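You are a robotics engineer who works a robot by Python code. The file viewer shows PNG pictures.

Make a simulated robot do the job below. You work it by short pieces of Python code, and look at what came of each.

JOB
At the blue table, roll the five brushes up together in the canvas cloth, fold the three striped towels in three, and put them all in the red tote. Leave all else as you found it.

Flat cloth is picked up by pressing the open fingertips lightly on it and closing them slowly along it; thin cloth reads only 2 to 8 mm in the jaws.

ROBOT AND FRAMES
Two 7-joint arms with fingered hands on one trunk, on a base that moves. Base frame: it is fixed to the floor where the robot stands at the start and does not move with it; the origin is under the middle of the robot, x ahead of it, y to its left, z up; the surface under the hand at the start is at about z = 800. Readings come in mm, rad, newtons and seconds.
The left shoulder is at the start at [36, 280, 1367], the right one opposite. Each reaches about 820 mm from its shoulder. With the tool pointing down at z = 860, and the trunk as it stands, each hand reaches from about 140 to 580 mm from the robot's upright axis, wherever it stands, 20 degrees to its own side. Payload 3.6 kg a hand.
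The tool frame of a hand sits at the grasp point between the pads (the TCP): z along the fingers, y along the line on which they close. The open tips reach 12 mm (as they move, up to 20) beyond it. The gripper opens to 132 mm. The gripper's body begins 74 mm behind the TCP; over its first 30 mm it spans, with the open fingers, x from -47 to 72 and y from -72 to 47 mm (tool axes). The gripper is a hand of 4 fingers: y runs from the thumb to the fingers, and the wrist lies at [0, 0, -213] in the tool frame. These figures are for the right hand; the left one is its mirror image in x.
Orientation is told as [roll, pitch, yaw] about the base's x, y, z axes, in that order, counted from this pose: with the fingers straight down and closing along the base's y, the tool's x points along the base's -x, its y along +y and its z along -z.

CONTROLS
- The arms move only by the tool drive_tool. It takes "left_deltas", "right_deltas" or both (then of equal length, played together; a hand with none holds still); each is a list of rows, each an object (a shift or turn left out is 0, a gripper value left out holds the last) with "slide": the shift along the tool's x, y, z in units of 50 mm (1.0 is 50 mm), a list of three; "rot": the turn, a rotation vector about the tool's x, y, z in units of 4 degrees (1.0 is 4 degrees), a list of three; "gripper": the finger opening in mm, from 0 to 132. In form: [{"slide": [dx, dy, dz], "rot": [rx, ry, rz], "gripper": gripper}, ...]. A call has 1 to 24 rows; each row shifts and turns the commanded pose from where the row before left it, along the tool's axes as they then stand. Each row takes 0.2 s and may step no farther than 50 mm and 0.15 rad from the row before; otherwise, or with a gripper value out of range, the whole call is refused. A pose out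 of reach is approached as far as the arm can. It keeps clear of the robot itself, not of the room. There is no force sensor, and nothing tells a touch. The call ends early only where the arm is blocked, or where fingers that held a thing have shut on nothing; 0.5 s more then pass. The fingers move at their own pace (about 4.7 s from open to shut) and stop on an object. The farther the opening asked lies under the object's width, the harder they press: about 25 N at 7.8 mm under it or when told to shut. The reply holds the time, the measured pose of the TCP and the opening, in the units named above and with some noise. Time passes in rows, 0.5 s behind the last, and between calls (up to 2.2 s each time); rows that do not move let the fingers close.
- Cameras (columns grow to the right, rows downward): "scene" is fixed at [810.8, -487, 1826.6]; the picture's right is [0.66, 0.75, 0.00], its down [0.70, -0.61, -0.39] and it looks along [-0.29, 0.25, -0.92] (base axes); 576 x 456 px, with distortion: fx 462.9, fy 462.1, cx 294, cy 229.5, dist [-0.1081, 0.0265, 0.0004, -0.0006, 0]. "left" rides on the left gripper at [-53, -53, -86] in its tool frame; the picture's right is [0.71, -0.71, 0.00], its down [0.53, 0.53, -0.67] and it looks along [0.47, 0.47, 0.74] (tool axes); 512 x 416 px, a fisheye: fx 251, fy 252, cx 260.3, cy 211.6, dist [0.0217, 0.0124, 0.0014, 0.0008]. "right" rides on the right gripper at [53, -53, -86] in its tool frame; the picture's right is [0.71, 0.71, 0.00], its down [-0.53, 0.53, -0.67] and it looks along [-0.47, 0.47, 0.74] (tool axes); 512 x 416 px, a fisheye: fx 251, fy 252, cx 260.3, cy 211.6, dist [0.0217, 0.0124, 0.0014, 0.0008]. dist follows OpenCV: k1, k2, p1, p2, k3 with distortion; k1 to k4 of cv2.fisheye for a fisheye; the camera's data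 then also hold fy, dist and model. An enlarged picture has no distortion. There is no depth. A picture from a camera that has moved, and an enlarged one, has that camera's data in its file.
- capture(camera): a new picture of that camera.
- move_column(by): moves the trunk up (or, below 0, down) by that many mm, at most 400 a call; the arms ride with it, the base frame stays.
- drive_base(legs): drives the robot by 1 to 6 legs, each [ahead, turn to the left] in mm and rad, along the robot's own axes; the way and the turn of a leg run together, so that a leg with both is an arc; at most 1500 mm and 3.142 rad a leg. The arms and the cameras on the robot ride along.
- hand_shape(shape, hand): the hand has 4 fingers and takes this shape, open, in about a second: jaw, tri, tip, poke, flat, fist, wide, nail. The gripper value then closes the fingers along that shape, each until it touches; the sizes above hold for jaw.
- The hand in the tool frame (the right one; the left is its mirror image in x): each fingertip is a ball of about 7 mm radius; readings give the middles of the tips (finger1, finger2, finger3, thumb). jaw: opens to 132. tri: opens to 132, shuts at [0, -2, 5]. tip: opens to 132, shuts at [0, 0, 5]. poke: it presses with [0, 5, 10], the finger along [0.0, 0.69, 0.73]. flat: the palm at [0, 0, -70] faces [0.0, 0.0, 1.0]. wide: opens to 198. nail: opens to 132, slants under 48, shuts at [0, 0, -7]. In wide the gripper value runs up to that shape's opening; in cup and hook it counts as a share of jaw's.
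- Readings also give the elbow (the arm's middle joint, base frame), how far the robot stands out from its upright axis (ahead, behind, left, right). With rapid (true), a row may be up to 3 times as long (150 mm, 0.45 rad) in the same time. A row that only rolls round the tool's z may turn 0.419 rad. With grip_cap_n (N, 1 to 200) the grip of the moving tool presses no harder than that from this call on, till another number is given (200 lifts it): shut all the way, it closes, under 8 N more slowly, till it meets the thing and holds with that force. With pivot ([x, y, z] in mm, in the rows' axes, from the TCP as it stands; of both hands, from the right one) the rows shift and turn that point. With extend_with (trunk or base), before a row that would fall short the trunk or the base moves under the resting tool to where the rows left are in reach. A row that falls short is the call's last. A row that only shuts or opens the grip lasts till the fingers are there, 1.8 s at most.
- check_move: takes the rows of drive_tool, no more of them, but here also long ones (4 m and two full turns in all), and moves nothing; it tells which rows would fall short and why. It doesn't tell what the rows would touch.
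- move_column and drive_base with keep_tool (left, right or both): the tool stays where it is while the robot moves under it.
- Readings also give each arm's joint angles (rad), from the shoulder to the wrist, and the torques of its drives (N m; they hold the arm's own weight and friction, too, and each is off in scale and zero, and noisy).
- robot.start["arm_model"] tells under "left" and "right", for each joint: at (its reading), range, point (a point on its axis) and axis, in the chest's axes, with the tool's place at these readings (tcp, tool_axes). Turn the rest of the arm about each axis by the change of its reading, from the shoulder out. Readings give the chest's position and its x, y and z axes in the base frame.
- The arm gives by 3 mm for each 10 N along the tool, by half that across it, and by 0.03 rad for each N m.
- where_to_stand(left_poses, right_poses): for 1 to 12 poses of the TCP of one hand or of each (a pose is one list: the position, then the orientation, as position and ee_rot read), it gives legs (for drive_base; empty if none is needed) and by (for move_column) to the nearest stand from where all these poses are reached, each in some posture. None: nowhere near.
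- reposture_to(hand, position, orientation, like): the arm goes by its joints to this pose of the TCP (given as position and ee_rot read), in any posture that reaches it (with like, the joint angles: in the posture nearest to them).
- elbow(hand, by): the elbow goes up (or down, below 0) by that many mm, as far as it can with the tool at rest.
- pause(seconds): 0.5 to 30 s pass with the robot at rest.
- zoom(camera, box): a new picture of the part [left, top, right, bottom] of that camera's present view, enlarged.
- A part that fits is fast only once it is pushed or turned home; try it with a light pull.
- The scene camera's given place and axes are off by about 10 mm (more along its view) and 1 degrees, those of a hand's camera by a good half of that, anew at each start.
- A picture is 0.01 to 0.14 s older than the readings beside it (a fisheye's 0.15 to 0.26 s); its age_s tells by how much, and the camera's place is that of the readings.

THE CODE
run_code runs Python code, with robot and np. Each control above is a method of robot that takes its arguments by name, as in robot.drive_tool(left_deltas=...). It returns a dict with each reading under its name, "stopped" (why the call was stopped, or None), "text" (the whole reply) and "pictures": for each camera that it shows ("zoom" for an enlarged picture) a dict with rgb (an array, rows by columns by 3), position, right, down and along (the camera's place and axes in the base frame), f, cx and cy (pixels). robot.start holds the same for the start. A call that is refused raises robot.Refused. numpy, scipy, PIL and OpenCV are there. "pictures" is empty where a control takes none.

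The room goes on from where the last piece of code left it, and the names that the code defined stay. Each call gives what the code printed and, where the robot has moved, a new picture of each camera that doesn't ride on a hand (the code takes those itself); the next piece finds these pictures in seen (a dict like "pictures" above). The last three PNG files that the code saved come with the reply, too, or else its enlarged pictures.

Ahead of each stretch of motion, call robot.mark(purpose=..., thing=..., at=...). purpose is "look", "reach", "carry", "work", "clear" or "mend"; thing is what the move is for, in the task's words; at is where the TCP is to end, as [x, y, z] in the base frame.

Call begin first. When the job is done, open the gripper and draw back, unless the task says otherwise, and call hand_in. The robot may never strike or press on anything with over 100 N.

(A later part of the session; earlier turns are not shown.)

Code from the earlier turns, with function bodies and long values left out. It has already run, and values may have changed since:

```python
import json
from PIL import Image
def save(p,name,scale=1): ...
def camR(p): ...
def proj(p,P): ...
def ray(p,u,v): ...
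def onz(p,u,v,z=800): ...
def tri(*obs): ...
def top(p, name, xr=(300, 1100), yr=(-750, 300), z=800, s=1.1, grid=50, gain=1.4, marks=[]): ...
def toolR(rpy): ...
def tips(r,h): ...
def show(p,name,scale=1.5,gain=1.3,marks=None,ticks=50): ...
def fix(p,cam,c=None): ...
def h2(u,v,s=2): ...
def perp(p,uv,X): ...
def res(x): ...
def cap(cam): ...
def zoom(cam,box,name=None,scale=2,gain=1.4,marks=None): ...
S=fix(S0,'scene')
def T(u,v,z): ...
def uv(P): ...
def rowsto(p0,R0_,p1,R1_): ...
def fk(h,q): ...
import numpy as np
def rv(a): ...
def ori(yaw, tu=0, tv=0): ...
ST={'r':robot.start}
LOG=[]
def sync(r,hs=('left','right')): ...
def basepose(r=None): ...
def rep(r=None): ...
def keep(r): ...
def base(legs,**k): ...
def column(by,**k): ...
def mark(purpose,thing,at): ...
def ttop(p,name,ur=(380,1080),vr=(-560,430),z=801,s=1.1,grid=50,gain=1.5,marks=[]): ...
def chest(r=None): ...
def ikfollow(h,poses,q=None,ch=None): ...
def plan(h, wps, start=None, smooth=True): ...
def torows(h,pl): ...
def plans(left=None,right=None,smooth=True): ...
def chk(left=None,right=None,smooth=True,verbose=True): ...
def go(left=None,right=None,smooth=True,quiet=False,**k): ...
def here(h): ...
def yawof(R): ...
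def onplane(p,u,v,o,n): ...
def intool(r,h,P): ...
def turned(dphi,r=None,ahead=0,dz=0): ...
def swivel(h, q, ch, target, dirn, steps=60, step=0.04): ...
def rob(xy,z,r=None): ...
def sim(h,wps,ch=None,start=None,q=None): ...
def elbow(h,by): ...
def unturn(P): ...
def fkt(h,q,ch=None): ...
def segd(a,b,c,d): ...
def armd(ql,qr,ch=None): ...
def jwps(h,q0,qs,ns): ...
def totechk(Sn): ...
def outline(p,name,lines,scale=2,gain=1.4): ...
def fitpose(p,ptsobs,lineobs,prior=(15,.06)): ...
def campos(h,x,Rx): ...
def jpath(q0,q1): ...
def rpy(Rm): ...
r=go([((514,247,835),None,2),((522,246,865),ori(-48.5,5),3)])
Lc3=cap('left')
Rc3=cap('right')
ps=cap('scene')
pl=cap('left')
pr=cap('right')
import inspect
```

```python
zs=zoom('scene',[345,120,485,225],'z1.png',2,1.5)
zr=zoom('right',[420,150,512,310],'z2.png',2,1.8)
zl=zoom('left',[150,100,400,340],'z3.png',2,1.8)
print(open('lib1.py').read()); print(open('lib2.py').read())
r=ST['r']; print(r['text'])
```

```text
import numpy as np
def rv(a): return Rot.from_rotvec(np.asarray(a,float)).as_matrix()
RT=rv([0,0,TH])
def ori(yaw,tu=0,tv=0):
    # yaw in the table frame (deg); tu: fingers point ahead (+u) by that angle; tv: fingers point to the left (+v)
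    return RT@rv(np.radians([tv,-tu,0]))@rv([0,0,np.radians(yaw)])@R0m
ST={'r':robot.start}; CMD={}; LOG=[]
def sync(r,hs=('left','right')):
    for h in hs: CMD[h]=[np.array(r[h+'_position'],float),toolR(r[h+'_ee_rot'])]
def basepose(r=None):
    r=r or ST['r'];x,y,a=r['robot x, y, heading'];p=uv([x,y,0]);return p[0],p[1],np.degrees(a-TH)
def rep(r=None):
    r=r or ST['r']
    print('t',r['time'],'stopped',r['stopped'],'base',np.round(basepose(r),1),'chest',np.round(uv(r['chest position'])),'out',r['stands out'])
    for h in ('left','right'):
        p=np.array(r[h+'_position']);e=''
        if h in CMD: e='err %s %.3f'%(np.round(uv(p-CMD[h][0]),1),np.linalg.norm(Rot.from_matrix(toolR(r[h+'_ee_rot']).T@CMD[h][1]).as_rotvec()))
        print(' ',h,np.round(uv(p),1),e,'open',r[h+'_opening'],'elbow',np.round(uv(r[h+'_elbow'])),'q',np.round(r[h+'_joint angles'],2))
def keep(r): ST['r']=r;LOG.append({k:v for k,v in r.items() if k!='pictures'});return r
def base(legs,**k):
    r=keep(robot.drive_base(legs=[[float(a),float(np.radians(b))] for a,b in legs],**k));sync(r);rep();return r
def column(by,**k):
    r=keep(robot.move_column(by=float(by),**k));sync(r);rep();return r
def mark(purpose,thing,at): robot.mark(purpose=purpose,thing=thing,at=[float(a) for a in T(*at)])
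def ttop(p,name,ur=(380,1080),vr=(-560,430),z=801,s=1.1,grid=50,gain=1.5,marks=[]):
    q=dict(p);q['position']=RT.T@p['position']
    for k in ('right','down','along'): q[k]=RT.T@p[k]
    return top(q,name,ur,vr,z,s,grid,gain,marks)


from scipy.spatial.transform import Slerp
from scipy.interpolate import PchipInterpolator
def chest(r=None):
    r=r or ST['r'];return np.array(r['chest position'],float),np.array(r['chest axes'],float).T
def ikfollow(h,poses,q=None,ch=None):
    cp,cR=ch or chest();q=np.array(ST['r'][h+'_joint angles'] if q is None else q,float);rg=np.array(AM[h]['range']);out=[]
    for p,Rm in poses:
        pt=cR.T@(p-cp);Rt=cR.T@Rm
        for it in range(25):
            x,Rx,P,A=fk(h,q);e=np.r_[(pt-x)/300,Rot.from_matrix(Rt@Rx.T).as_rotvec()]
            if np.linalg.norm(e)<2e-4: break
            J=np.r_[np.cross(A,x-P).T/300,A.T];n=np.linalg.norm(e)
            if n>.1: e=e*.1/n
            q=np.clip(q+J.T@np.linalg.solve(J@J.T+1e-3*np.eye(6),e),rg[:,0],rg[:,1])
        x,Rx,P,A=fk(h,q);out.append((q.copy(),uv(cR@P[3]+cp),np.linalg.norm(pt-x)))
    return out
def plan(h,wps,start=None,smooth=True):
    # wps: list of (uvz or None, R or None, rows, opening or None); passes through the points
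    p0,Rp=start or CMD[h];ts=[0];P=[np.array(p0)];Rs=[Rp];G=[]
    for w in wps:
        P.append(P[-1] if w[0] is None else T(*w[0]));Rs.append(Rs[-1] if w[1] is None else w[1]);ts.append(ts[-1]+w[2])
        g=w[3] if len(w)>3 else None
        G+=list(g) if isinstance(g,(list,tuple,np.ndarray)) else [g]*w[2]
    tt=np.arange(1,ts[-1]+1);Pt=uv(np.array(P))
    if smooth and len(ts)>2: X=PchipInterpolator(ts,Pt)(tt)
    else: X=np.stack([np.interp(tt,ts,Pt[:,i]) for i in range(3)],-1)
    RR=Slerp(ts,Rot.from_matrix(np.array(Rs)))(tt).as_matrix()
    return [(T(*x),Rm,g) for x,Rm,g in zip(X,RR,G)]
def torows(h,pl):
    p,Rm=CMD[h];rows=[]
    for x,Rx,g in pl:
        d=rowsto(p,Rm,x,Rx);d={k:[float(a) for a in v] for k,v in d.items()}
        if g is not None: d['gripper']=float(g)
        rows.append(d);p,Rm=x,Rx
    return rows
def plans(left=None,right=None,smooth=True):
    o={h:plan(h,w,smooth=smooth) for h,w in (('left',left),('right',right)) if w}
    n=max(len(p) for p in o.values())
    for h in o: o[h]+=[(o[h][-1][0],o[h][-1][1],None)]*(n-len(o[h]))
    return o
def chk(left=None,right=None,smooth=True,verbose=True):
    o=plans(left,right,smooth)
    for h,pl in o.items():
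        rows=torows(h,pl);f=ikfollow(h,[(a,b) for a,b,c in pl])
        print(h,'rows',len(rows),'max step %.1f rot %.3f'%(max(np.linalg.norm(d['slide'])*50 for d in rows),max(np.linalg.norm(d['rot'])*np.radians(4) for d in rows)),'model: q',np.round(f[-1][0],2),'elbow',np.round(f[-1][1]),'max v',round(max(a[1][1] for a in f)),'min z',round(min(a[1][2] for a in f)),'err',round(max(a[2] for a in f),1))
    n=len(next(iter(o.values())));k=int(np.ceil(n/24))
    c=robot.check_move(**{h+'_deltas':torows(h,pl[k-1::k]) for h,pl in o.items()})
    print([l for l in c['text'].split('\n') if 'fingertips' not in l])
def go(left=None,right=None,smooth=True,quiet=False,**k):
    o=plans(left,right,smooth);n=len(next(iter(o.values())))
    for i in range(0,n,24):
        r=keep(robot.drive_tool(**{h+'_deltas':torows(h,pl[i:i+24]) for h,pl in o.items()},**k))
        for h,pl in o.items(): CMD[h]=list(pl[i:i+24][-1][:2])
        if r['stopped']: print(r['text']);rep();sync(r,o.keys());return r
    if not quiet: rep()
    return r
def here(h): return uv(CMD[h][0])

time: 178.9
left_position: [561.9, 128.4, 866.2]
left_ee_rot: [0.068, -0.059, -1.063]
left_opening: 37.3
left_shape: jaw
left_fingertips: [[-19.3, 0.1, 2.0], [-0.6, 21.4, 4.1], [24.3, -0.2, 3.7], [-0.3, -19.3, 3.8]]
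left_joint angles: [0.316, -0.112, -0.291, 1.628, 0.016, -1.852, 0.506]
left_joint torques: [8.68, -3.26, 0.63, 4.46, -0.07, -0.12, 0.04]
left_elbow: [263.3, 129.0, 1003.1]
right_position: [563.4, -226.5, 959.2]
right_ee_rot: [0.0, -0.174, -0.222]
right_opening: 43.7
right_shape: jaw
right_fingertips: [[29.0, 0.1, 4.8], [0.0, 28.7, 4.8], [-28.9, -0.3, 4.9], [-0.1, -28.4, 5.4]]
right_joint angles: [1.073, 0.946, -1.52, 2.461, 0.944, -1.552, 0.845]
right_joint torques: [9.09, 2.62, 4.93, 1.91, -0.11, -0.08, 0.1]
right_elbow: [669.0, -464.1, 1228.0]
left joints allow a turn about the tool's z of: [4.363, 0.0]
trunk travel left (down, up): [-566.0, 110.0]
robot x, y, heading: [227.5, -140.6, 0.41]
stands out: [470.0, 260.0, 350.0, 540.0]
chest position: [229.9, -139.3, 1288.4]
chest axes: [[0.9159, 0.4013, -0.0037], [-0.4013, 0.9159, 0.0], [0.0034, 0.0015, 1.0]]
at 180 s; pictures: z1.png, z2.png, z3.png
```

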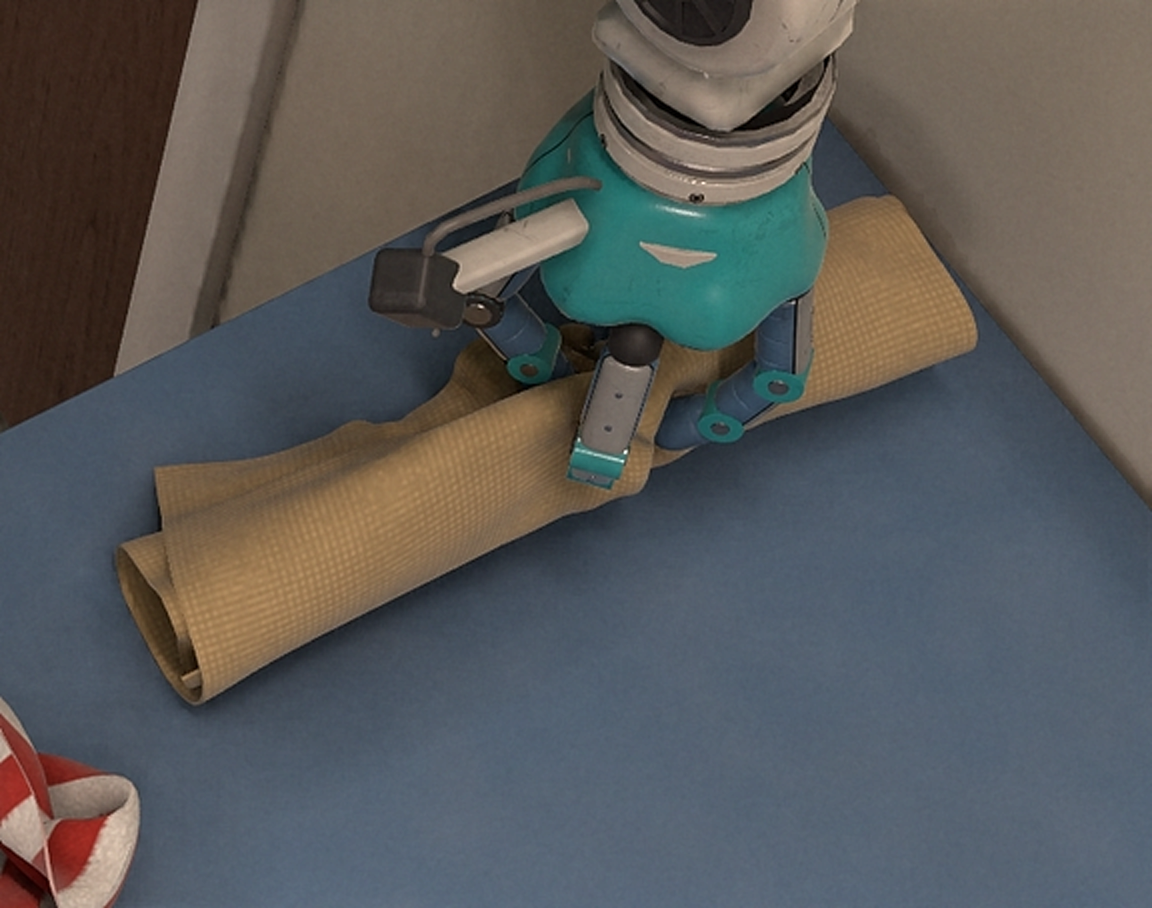

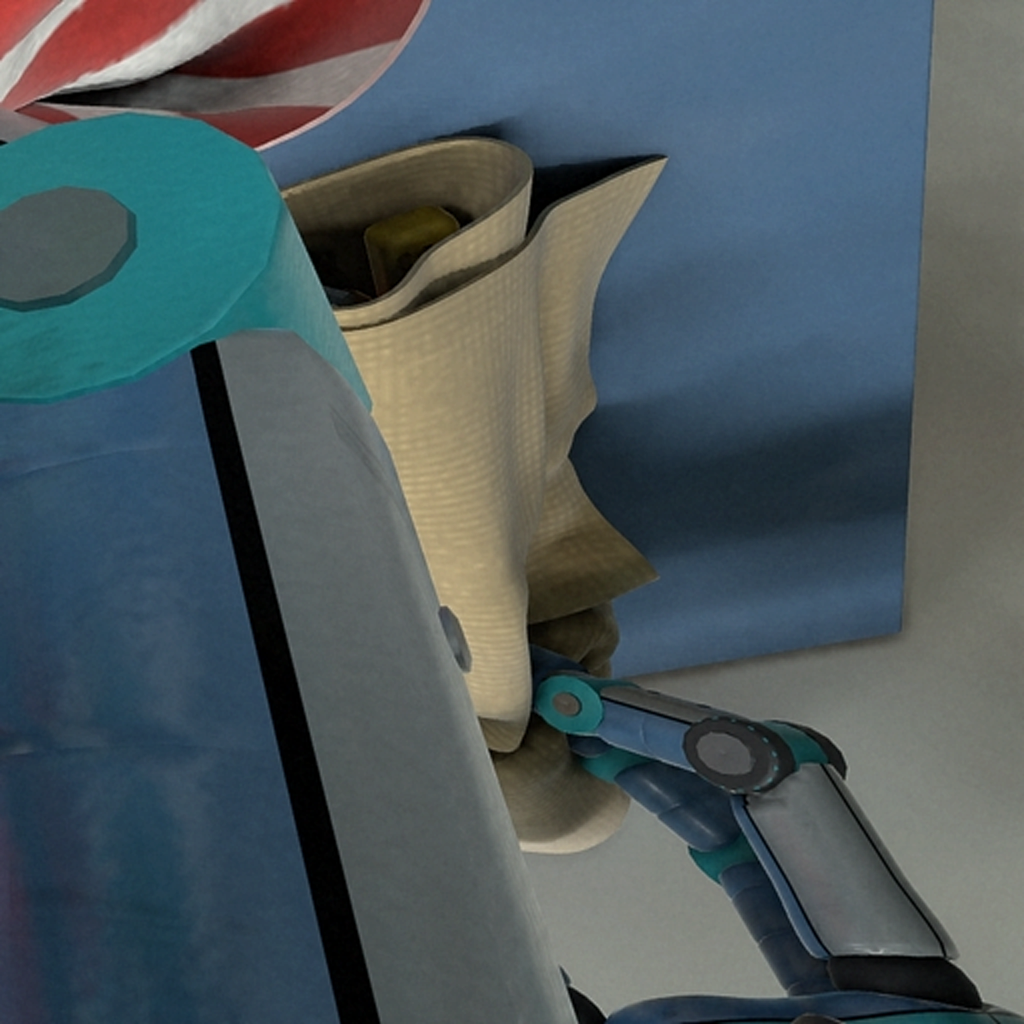

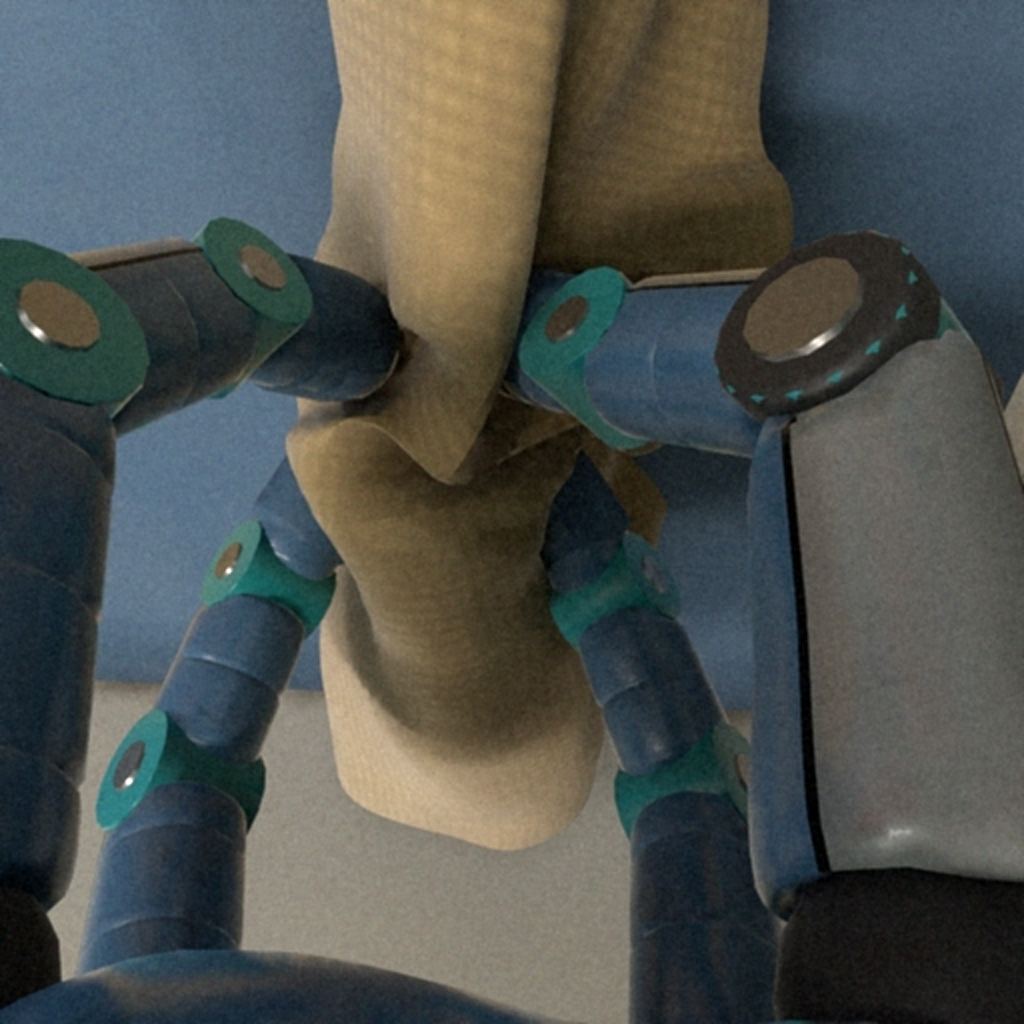

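```python
def t2(a,b):
    o=tri((zs,)+tuple(h2(*a)),(zr,)+tuple(h2(*b)))
    return o
for n,a,b in [('tail corner',(157,467),(665,158)),('near rim top',(120,545),(530,165)),('outer top edge near',(162,533),(530,235))]:
    o=t2(a,b);print(n,o, np.round(uv(o[0] if isinstance(o,tuple) else o)))
for z in (801,820,840,860,880,900):
    print(z,[np.round(uv(onz(zs,*h2(*a),z)))[:2] for a in [(200,703),(120,550),(975,340),(895,198)]])
print(zs['position'],zr['position'],uv(zr['position']))
import glob,os
print(sorted(glob.glob('*'),key=os.path.getmtime)[-60:])
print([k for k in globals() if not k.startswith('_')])
```

```text
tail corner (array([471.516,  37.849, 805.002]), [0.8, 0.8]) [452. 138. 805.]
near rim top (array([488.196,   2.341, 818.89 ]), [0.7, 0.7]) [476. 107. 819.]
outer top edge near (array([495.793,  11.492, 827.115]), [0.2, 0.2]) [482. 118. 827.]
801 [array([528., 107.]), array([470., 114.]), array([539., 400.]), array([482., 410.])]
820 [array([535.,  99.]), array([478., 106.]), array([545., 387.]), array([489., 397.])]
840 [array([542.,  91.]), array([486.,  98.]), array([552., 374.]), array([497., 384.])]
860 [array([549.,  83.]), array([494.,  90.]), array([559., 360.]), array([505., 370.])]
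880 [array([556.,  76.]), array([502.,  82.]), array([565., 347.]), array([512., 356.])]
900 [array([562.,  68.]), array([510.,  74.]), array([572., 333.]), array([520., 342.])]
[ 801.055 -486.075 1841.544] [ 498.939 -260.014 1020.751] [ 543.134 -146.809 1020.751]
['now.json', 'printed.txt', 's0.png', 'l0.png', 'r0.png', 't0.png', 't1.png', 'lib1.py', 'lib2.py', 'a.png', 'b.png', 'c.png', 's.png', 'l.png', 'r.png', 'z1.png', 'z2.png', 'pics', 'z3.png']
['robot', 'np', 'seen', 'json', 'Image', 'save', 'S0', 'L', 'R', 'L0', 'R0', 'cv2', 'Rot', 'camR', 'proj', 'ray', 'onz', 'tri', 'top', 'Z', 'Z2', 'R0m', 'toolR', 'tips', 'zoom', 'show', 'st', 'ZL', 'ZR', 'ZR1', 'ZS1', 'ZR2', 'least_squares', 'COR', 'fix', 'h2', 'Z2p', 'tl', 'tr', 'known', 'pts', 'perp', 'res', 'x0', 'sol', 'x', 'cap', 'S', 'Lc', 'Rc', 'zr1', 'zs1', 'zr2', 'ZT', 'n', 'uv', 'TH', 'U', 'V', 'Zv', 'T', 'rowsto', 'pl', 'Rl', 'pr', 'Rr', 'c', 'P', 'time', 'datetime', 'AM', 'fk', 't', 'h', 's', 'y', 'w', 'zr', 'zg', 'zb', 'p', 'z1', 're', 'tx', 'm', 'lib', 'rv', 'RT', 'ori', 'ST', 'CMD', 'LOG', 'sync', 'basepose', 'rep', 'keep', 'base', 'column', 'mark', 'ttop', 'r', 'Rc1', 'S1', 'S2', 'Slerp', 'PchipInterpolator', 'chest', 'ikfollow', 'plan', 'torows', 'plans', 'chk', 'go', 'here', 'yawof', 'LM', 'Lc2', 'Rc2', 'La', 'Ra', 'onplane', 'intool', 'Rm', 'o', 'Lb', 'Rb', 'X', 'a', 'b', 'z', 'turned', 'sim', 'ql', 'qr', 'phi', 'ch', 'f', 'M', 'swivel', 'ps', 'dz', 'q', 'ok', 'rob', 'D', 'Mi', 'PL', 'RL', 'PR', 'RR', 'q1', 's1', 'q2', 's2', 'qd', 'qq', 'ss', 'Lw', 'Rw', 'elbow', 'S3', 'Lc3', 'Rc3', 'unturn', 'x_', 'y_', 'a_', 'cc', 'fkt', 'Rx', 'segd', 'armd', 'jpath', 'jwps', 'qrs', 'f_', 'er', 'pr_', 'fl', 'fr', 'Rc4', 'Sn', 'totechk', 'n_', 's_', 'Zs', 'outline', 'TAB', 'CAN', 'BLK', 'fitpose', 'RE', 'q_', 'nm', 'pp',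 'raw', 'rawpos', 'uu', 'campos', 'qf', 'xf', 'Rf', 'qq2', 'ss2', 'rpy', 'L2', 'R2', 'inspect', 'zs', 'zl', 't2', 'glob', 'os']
at 180 s; pictures: none, as the robot has not moved
```

```python
for a in [(920,230),(935,265),(955,295)]:
    o=tri((zs,)+tuple(h2(*a)),(zr,)+tuple(h2(570,850)),(zl,)+tuple(h2(505,848)));print(np.round(uv(o[0])),o[1])
o=tri((zs,)+tuple(h2(935,265)),(zl,)+tuple(h2(505,848)));print(np.round(uv(o[0])),o[1])
o=tri((zr,)+tuple(h2(510,750)),(zl,)+tuple(h2(452,482)));print('ridge end',np.round(uv(o[0])),o[1])
print(np.round(uv(np.array(tips(ST['r'],'left'))),1))
print(sorted(glob.glob('pics/*'),key=os.path.getmtime)[-30:])
for l in LOG[-6:]: print(l['time'],np.round(uv(l['left_position']),1),l['left_opening'],l['left_fingertips'])
ttop(S,'a.png',(400,850),(-50,430),801,2,50,1.5)
```

```text
[517. 366. 866.] [3.1, 3.0, 4.0]
[521. 368. 864.] [10.9, 5.5, 7.1]
[524. 371. 861.] [18.1, 9.0, 10.3]
[521. 373. 857.] [8.4, 8.4]
ridge end [520. 245. 880.] [3.0, 3.0]
[[534.2 231.7 865.4]
 [537.9 259.8 863.6]
 [505.3 264.1 861.1]
 [507.4 233.  861.1]]
['pics/370_left.json', 'pics/330_scene.json', 'pics/413_scene.json', 'pics/452_scene.json', 'pics/162_zoom.png', 'pics/502_right.png', 'pics/536_right.json', 'pics/507_left.json', 'pics/161_zoom.json', 'pics/348_scene.json', 'pics/560_zoom.png', 'pics/397_scene.json', 'pics/360_scene.png', 'pics/005_zoom.json', 'pics/477_scene.png', 'pics/398_scene.png', 'pics/001_scene.json', 'pics/371_scene.json', 'pics/000_right.json', 'pics/509_zoom.json', 'pics/545_zoom.png', 'pics/382_right.json', 'pics/555_scene.png', 'pics/494_scene.json', 'pics/363_scene.json', 'pics/331_zoom.png', 'pics/545_zoom.json', 'pics/542_zoom.png', 'pics/445_scene.png', 'pics/501_left.png']
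163.4 [469.3 308.3 844. ] 0.0 [[-8.5, -0.6, 7.1], [0.0, 8.6, 5.8], [8.8, 0.3, 6.9], [-0.1, -7.6, 5.7]]
167.8 [436.3 315.2 817.2] 30.8 [[-22.1, -0.2, 6.2], [0.2, 22.2, 5.0], [21.9, -0.4, 5.4], [-0.1, -21.9, 5.5]]
171.5 [494.8 251.  862.7] 102.2 [[-58.6, -0.2, 5.8], [-0.1, 58.4, 5.4], [57.9, 0.3, 5.6], [0.4, -58.4, 6.5]]
173.1 [512.  247.2 818.3] 102.2 [[-58.6, -0.2, 5.8], [-0.1, 58.4, 5.4], [57.9, 0.3, 5.6], [0.4, -58.4, 6.5]]
176.4 [512.5 247.1 820.2] 58.7 [[-38.6, -0.6, 4.7], [0.5, 33.2, 5.0], [36.0, -0.1, 4.0], [-0.4, -36.0, 5.2]]
178.9 [521.2 246.1 866.2] 37.3 [[-19.3, 0.1, 2.0], [-0.6, 21.4, 4.1], [24.3, -0.2, 3.7], [-0.3, -19.3, 3.8]]
at 180 s; pictures: a.png
```

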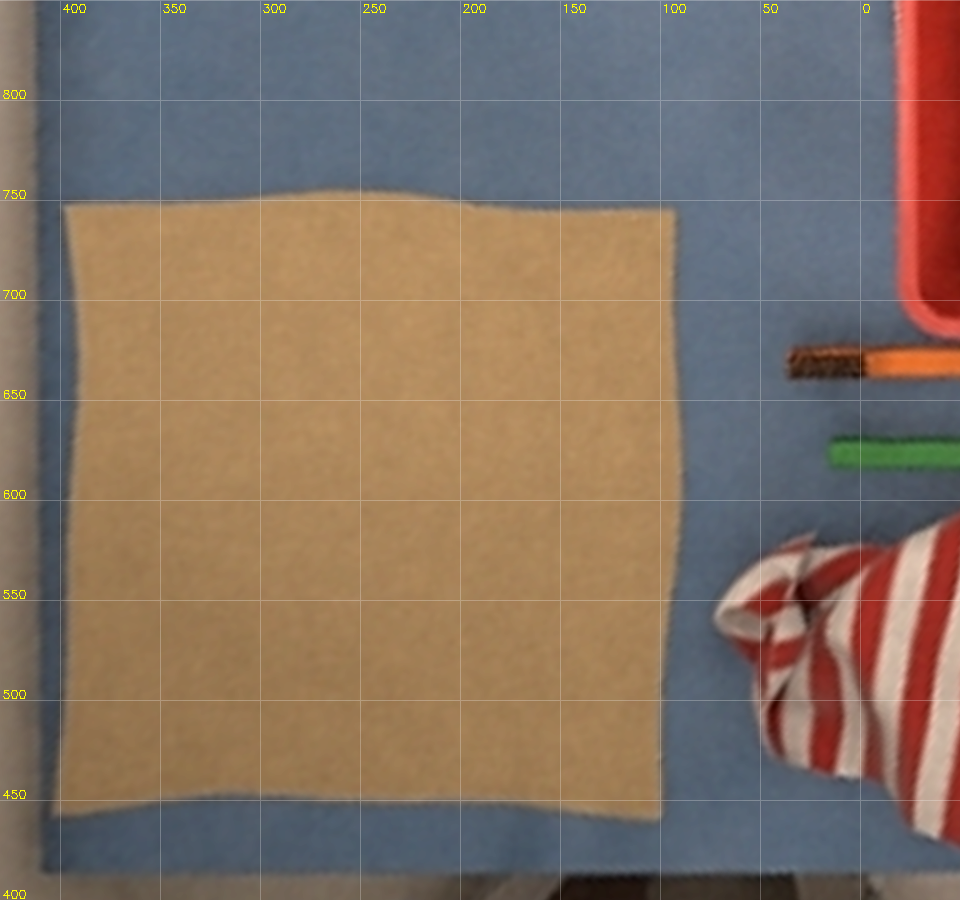

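```python
fs=sorted(glob.glob('pics/*.png'));print(len(fs),fs[-5:])
print(open('pics/560_zoom.json').read()[:600])
zz=[f for f in fs if 'zoom' in f]
print(zz)
def sheet(fl,name,w=6,s=256):
    from PIL import ImageDraw
    im=Image.new('RGB',(w*s,((len(fl)+w-1)//w)*s))
    for i,f in enumerate(fl):
        a=Image.open(f).convert('RGB');a.thumbnail((s,s));a=Image.fromarray(np.clip(np.array(a)*1.4,0,255).astype('uint8'));ImageDraw.Draw(a).text((2,2),f[5:8],fill=(255,255,0));im.paste(a,((i%w)*s,(i//w)*s))
    im.save(name)
sheet(zz[-36:],'a.png');sheet(zz[-72:-36],'b.png')
```

```text
180 ['pics/557_left.png', 'pics/558_right.png', 'pics/559_zoom.png', 'pics/560_zoom.png', 'pics/561_zoom.png']
{"position": [486.5, -263.2, 1035.1], "right": [-0.5238, 0.8428, -0.1236], "down": [0.5083, 0.4257, 0.7486], "along": [0.6835, 0.3293, -0.6514], "f": 524.3, "cx": -346.6, "cy": 191.6, "age_s": 0.226}
['pics/004_zoom.png', 'pics/005_zoom.png', 'pics/006_zoom.png', 'pics/007_zoom.png', 'pics/008_zoom.png', 'pics/009_zoom.png', 'pics/010_zoom.png', 'pics/011_zoom.png', 'pics/160_zoom.png', 'pics/161_zoom.png', 'pics/162_zoom.png', 'pics/311_zoom.png', 'pics/325_zoom.png', 'pics/331_zoom.png', 'pics/332_zoom.png', 'pics/347_zoom.png', 'pics/367_zoom.png', 'pics/393_zoom.png', 'pics/399_zoom.png', 'pics/407_zoom.png', 'pics/428_zoom.png', 'pics/431_zoom.png', 'pics/439_zoom.png', 'pics/451_zoom.png', 'pics/457_zoom.png', 'pics/482_zoom.png', 'pics/484_zoom.png', 'pics/488_zoom.png', 'pics/493_zoom.png', 'pics/498_zoom.png', 'pics/503_zoom.png', 'pics/505_zoom.png', 'pics/509_zoom.png', 'pics/520_zoom.png', 'pics/526_zoom.png', 'pics/532_zoom.png', 'pics/537_zoom.png', 'pics/542_zoom.png', 'pics/545_zoom.png', 'pics/549_zoom.png', 'pics/553_zoom.png', 'pics/559_zoom.png', 'pics/560_zoom.png',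 'pics/561_zoom.png']
at 180 s; pictures: a.png, b.png
```

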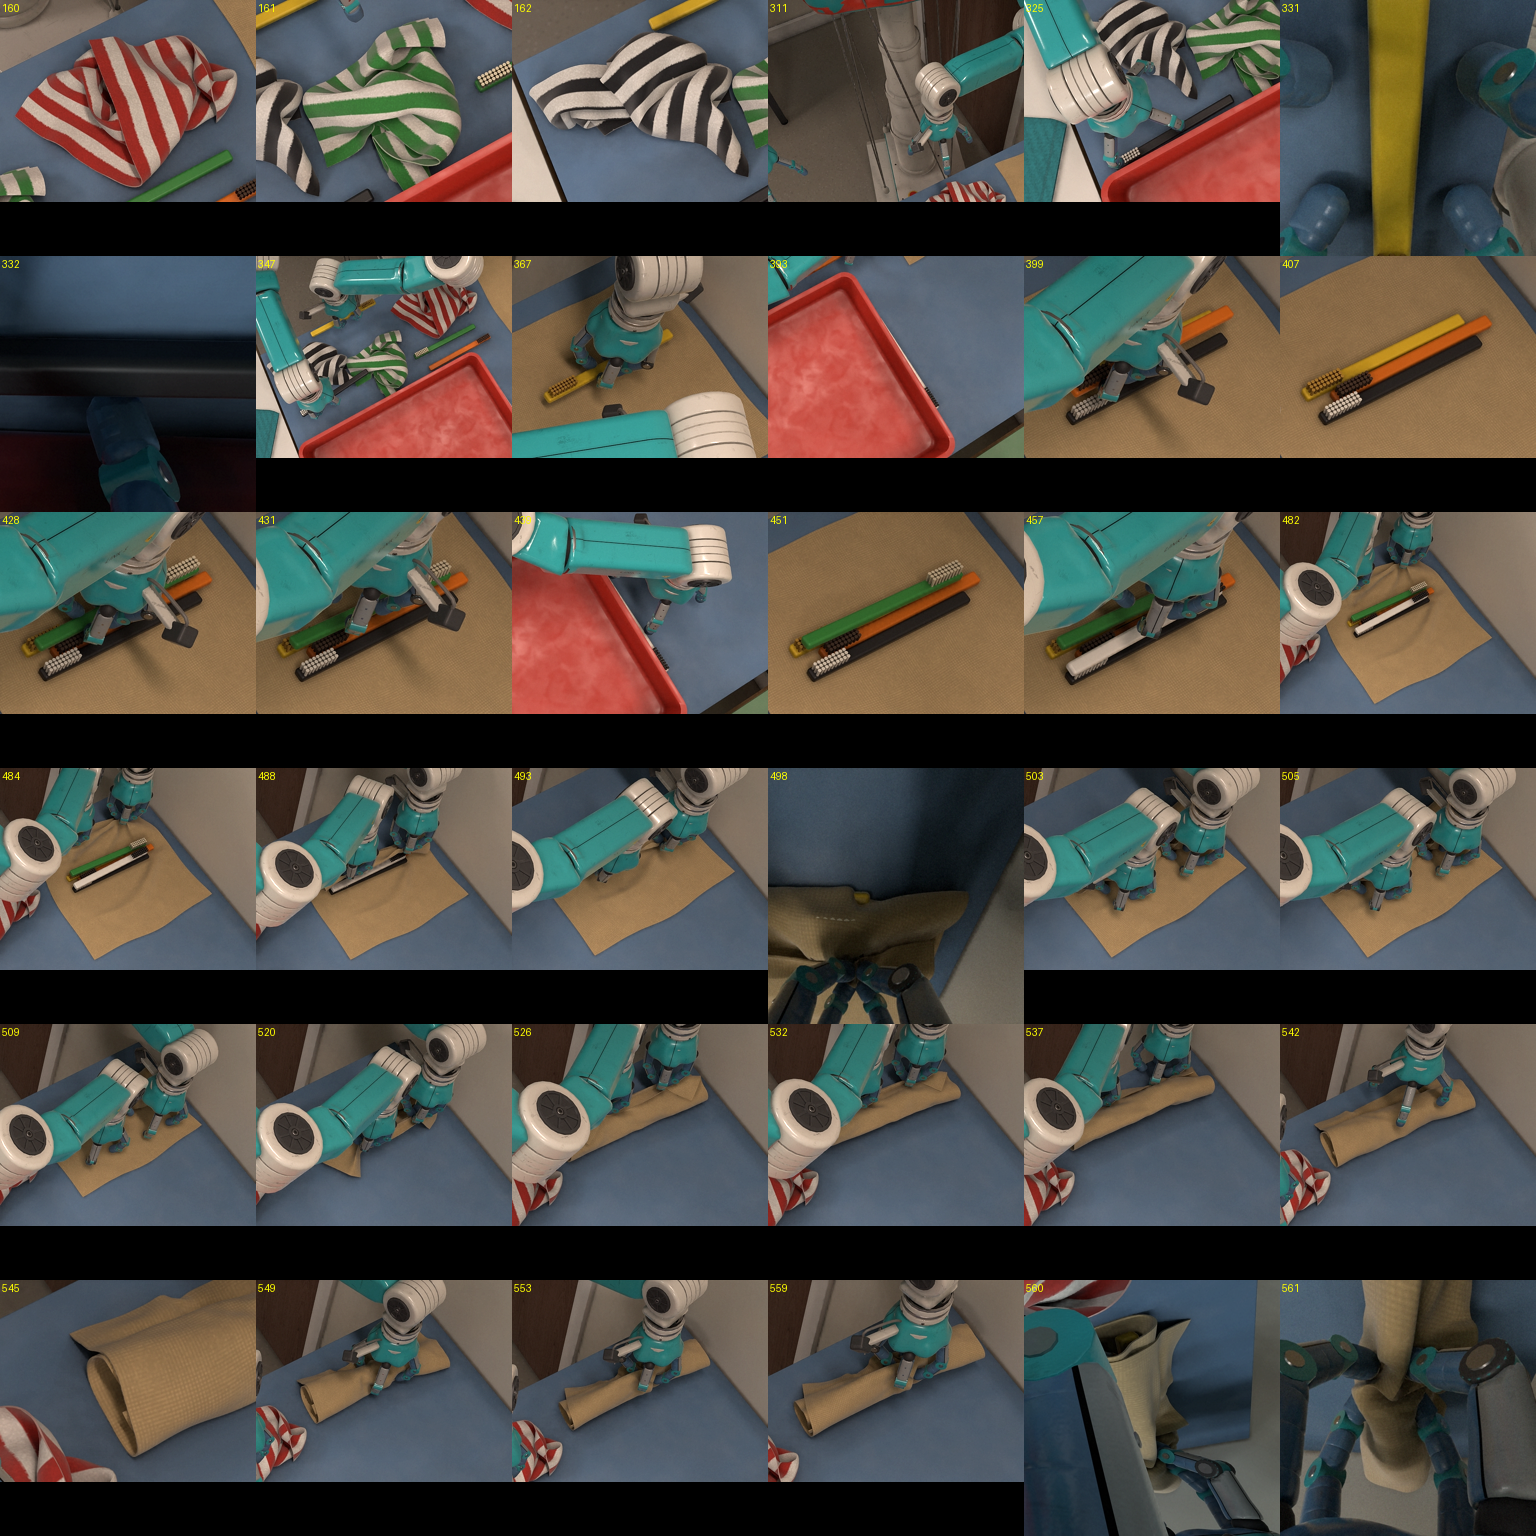

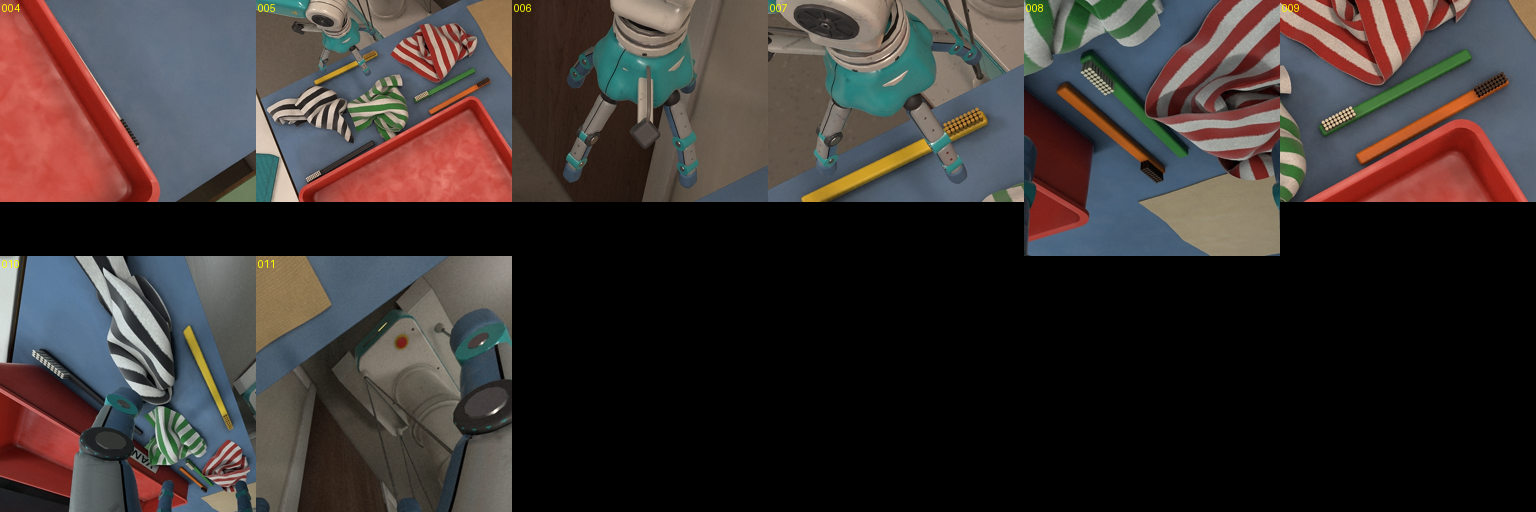

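```python
def load(n,cam):
    f=glob.glob('pics/%03d_*.png'%n)[0];p=json.load(open(f[:-3]+'json'));p['rgb']=np.array(Image.open(f).convert('RGB'))
    for k in ('position','right','down','along'): p[k]=np.array(p[k],float)
    return fix(p,cam)
for z in (808,815,822,830): print(z,np.round(uv(onz(zr,*h2(420,215),z))),np.round(uv(onz(zr,*h2(372,232),z))))
ttop(load(451,'scene'),'a.png',(450,680),(90,410),815,3,20,1.5)
ttop(load(542,'scene'),'b.png',(420,650),(70,410),820,3,20,1.5)
zoom('right',[445,165,490,210],'c.png',2,3.0)
```

```text
808 [492. 123. 808.] [500. 123. 808.]
815 [493. 114. 815.] [501. 114. 815.]
822 [495. 106. 822.] [503. 105. 822.]
830 [497.  95. 830.] [504.  95. 830.]
at 180 s; pictures: a.png, b.png, c.png
```

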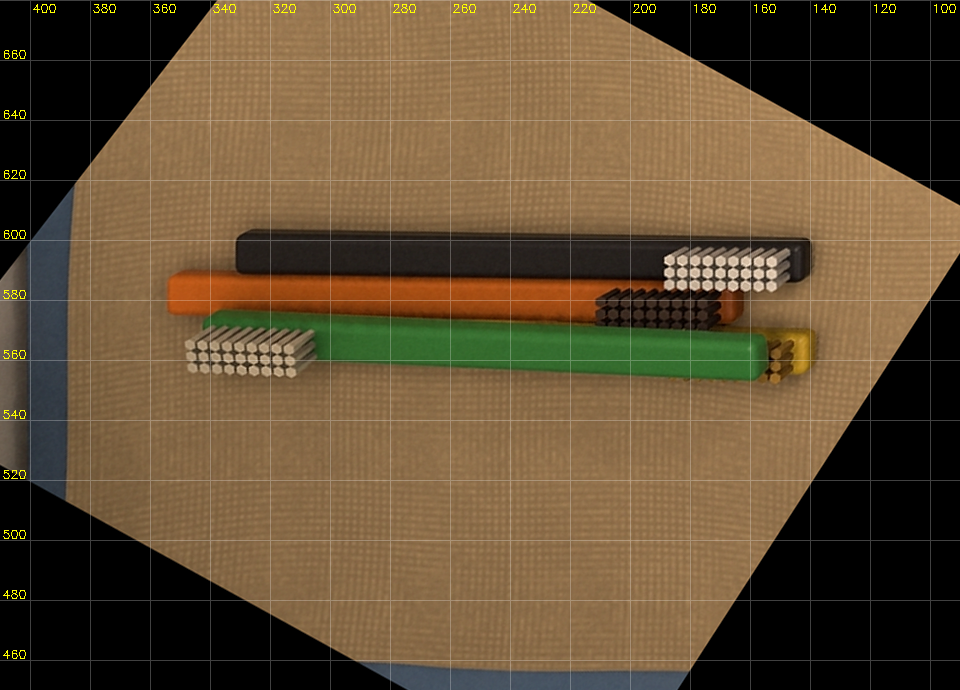

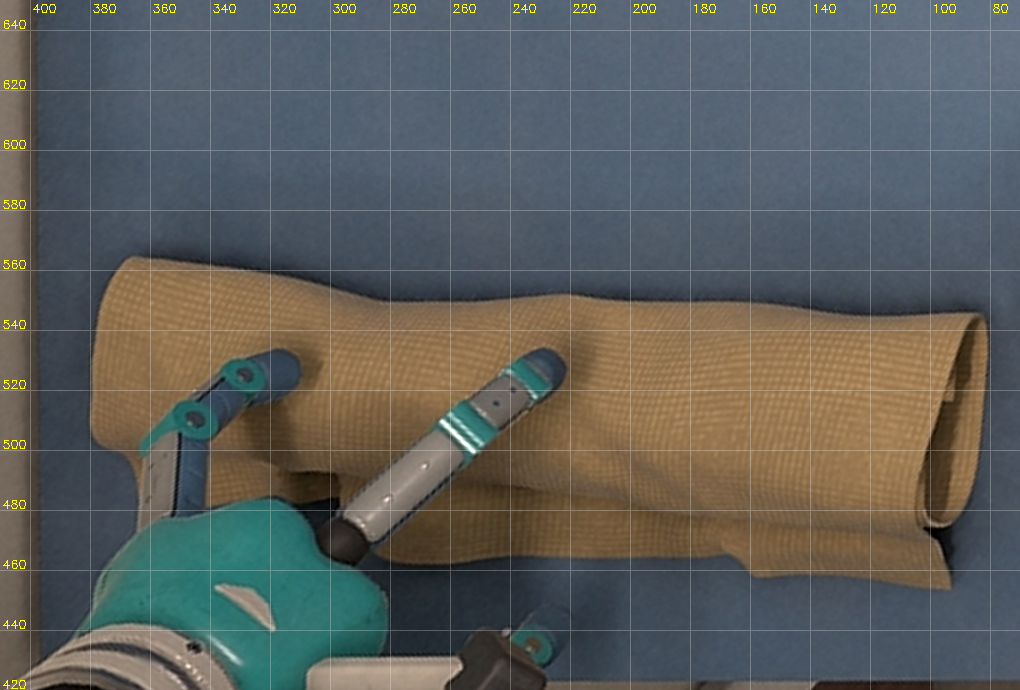

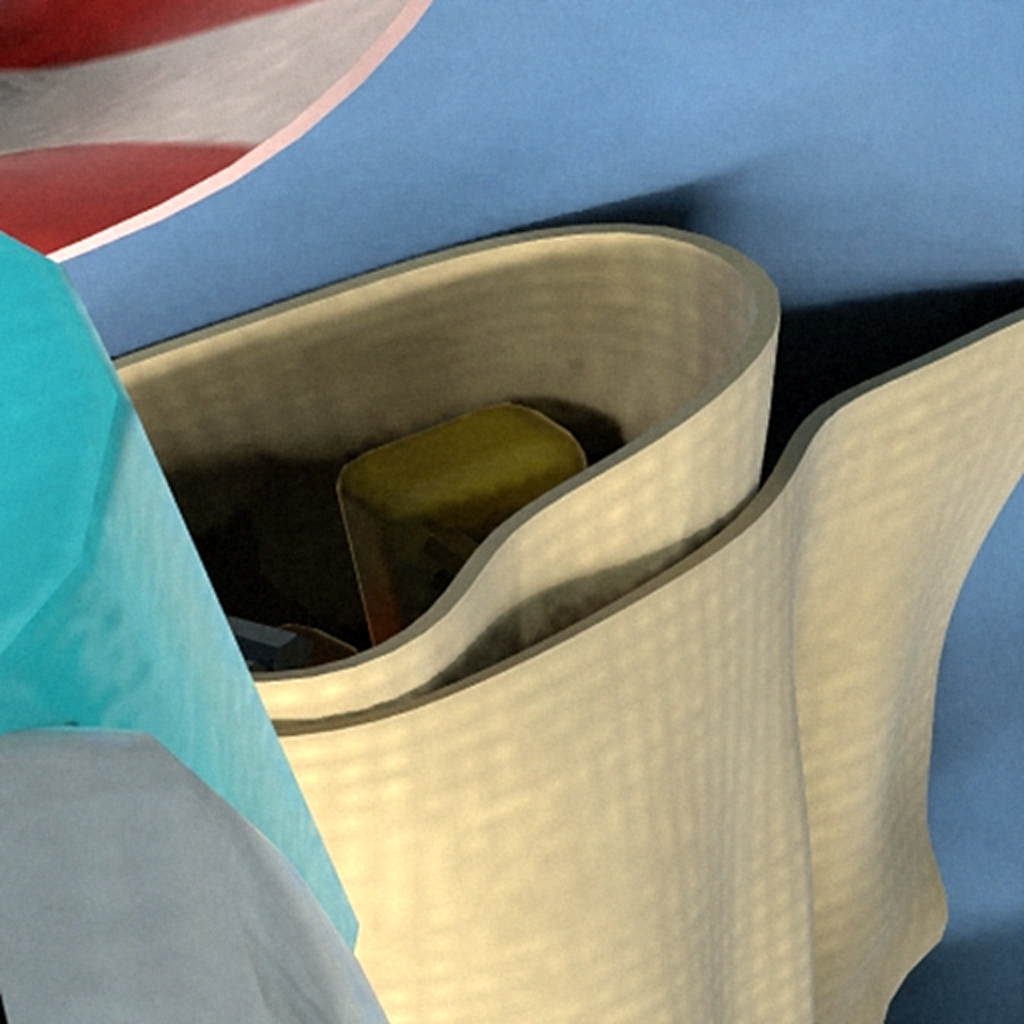

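```python
mark('mend','roll of brushes',(515,229,813))
r=go(left=[((516,245,836),ori(-48.5,0),4),((516,245,836),None,2,102),((515,229,838),None,7),((515,229,832),None,2)],grip_cap_n=12)
pl=cap('left');show(pl,'l.png',2,1.5)
zs=zoom('scene',[345,120,485,225],'z1.png',2,1.5)
ttop(pl,'a.png',(430,600),(130,330),815,4,10,1.6,marks=list(tips(r,'left')))
```

```text
t 184.5 stopped None base [252.4 -88.5  35.9] chest [ 254.  -87. 1289.] out [460.0, 260.0, 350.0, 540.0]
  left [514.8 229.7 833.7] err [-0.2  0.7  1.7] 0.005 open 61.9 elbow [ 230.  188. 1005.] q [ 0.33 -0.09 -0.38  1.51  0.04 -1.82  0.59]
  right [ 598.7 -100.3  959.2] err [-1.3 -0.3 -0.8] 0.006 open 43.7 elbow [ 753. -310. 1228.] q [ 1.07  0.94 -1.52  2.46  0.94 -1.55  0.84]
at 185 s; pictures: scene, l.png, z1.png, a.png
```

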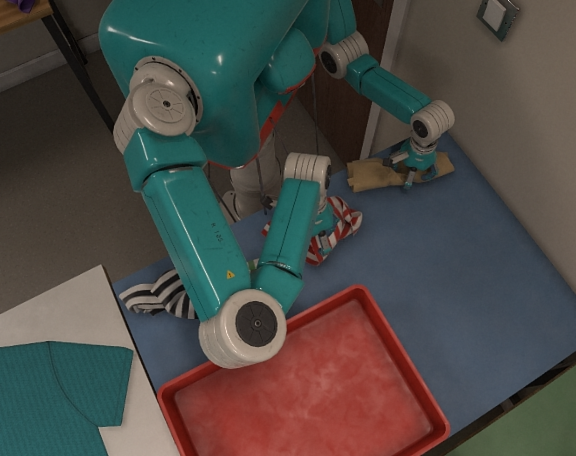

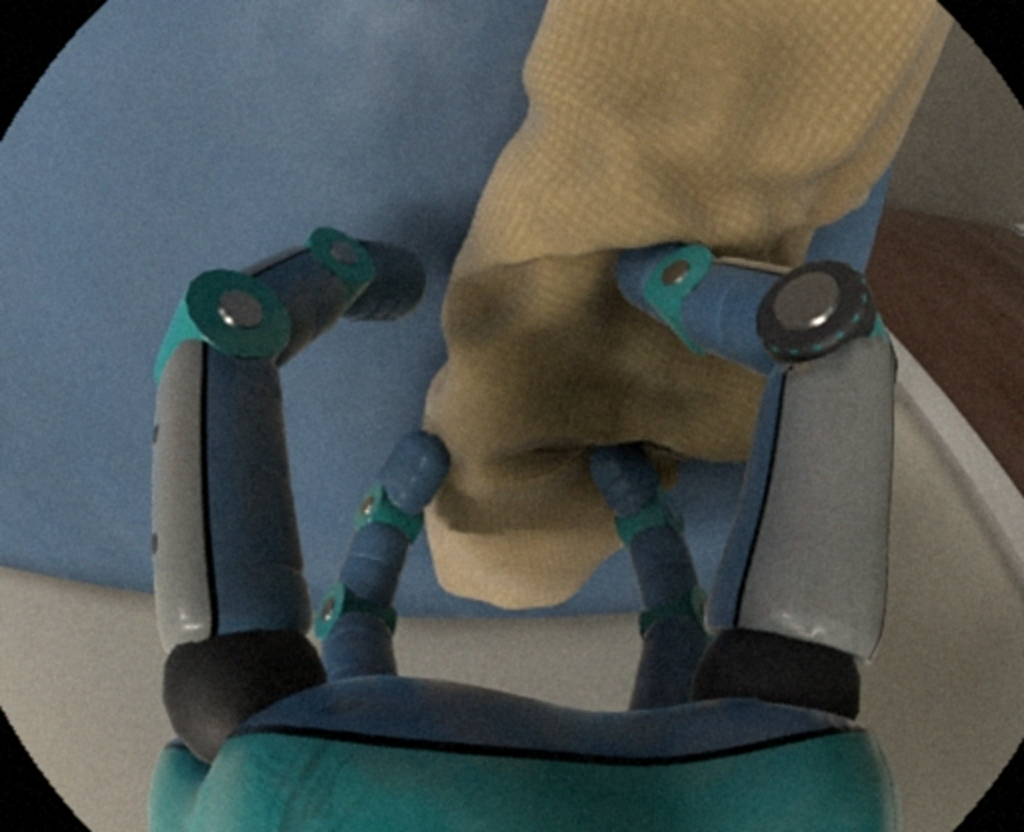

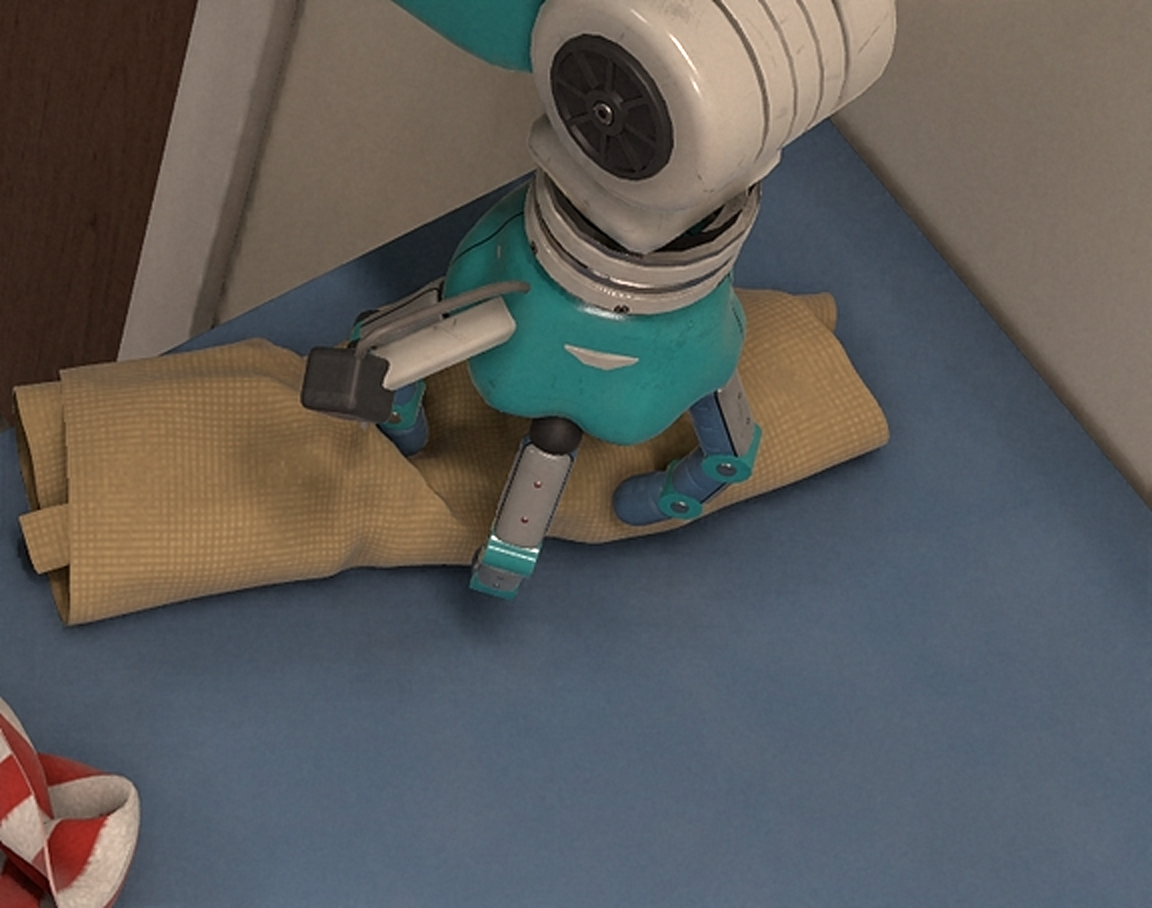

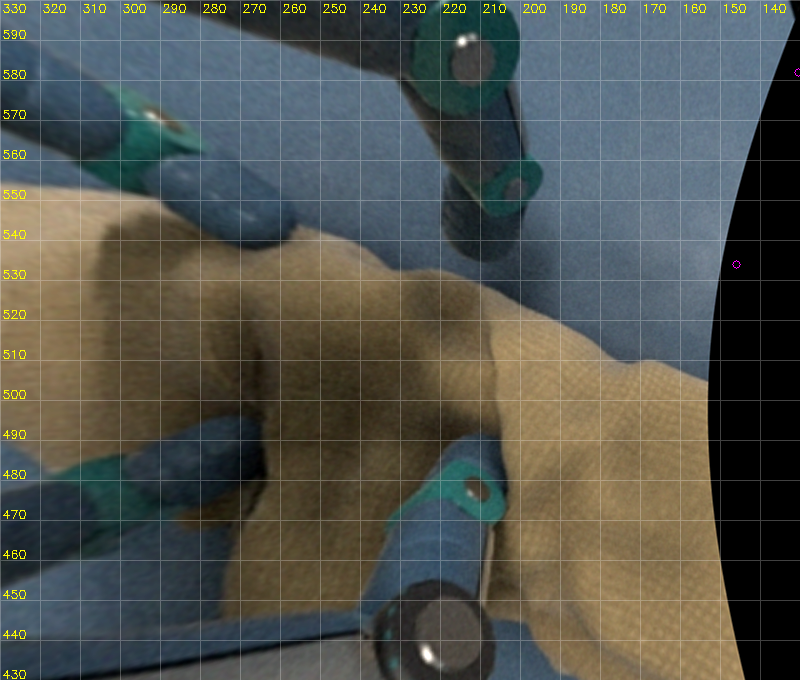

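```python
print(ST['r']['text'])
print(np.round(uv(np.array(tips(ST['r'],'left'))),1))
zs=zoom('scene',[325,115,475,230],'z1.png',2,1.5)
ttop(zs,'a.png',(380,620),(50,400),812,3,20,1.6)
pr=cap('right');show(pr,'r.png',2,1.5)
```

```text
time: 184.5
left_position: [552.1, 113.8, 833.7]
left_ee_rot: [0.005, 0.0, -1.061]
left_opening: 61.9
left_shape: jaw
left_fingertips: [[-34.6, -0.3, 5.2], [-0.2, 34.1, 4.9], [36.9, -0.4, 4.3], [-0.5, -38.9, 5.0]]
left_joint angles: [0.33, -0.091, -0.375, 1.506, 0.044, -1.819, 0.588]
left_joint torques: [8.06, -3.11, 0.75, 3.95, -0.07, -0.02, 0.07]
left_elbow: [265.0, 133.9, 1005.0]
right_position: [563.2, -226.5, 959.2]
right_ee_rot: [0.0, -0.174, -0.222]
right_opening: 43.7
right_shape: jaw
right_fingertips: [[29.0, 0.1, 4.8], [0.0, 28.7, 4.8], [-28.9, -0.3, 4.9], [-0.1, -28.4, 5.4]]
right_joint angles: [1.072, 0.944, -1.522, 2.459, 0.941, -1.55, 0.845]
right_joint torques: [9.5, 3.08, 4.84, 2.28, -0.11, -0.08, 0.11]
right_elbow: [669.0, -464.1, 1228.0]
left joints allow a turn about the tool's z of: [4.363, -0.175]
trunk travel left (down, up): [-566.0, 110.0]
robot x, y, heading: [227.5, -140.6, 0.41]
stands out: [460.0, 260.0, 350.0, 540.0]
chest position: [229.6, -139.4, 1289.3]
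chest axes: [[0.9159, 0.4013, -0.0036], [-0.4013, 0.9159, 0.0], [0.0033, 0.0014, 1.0]]
[[537.6 203.6 828.5]
 [540.4 252.2 829. ]
 [490.  257.  829.4]
 [486.  203.5 828.5]]
at 189 s; pictures: z1.png, a.png, r.png
```

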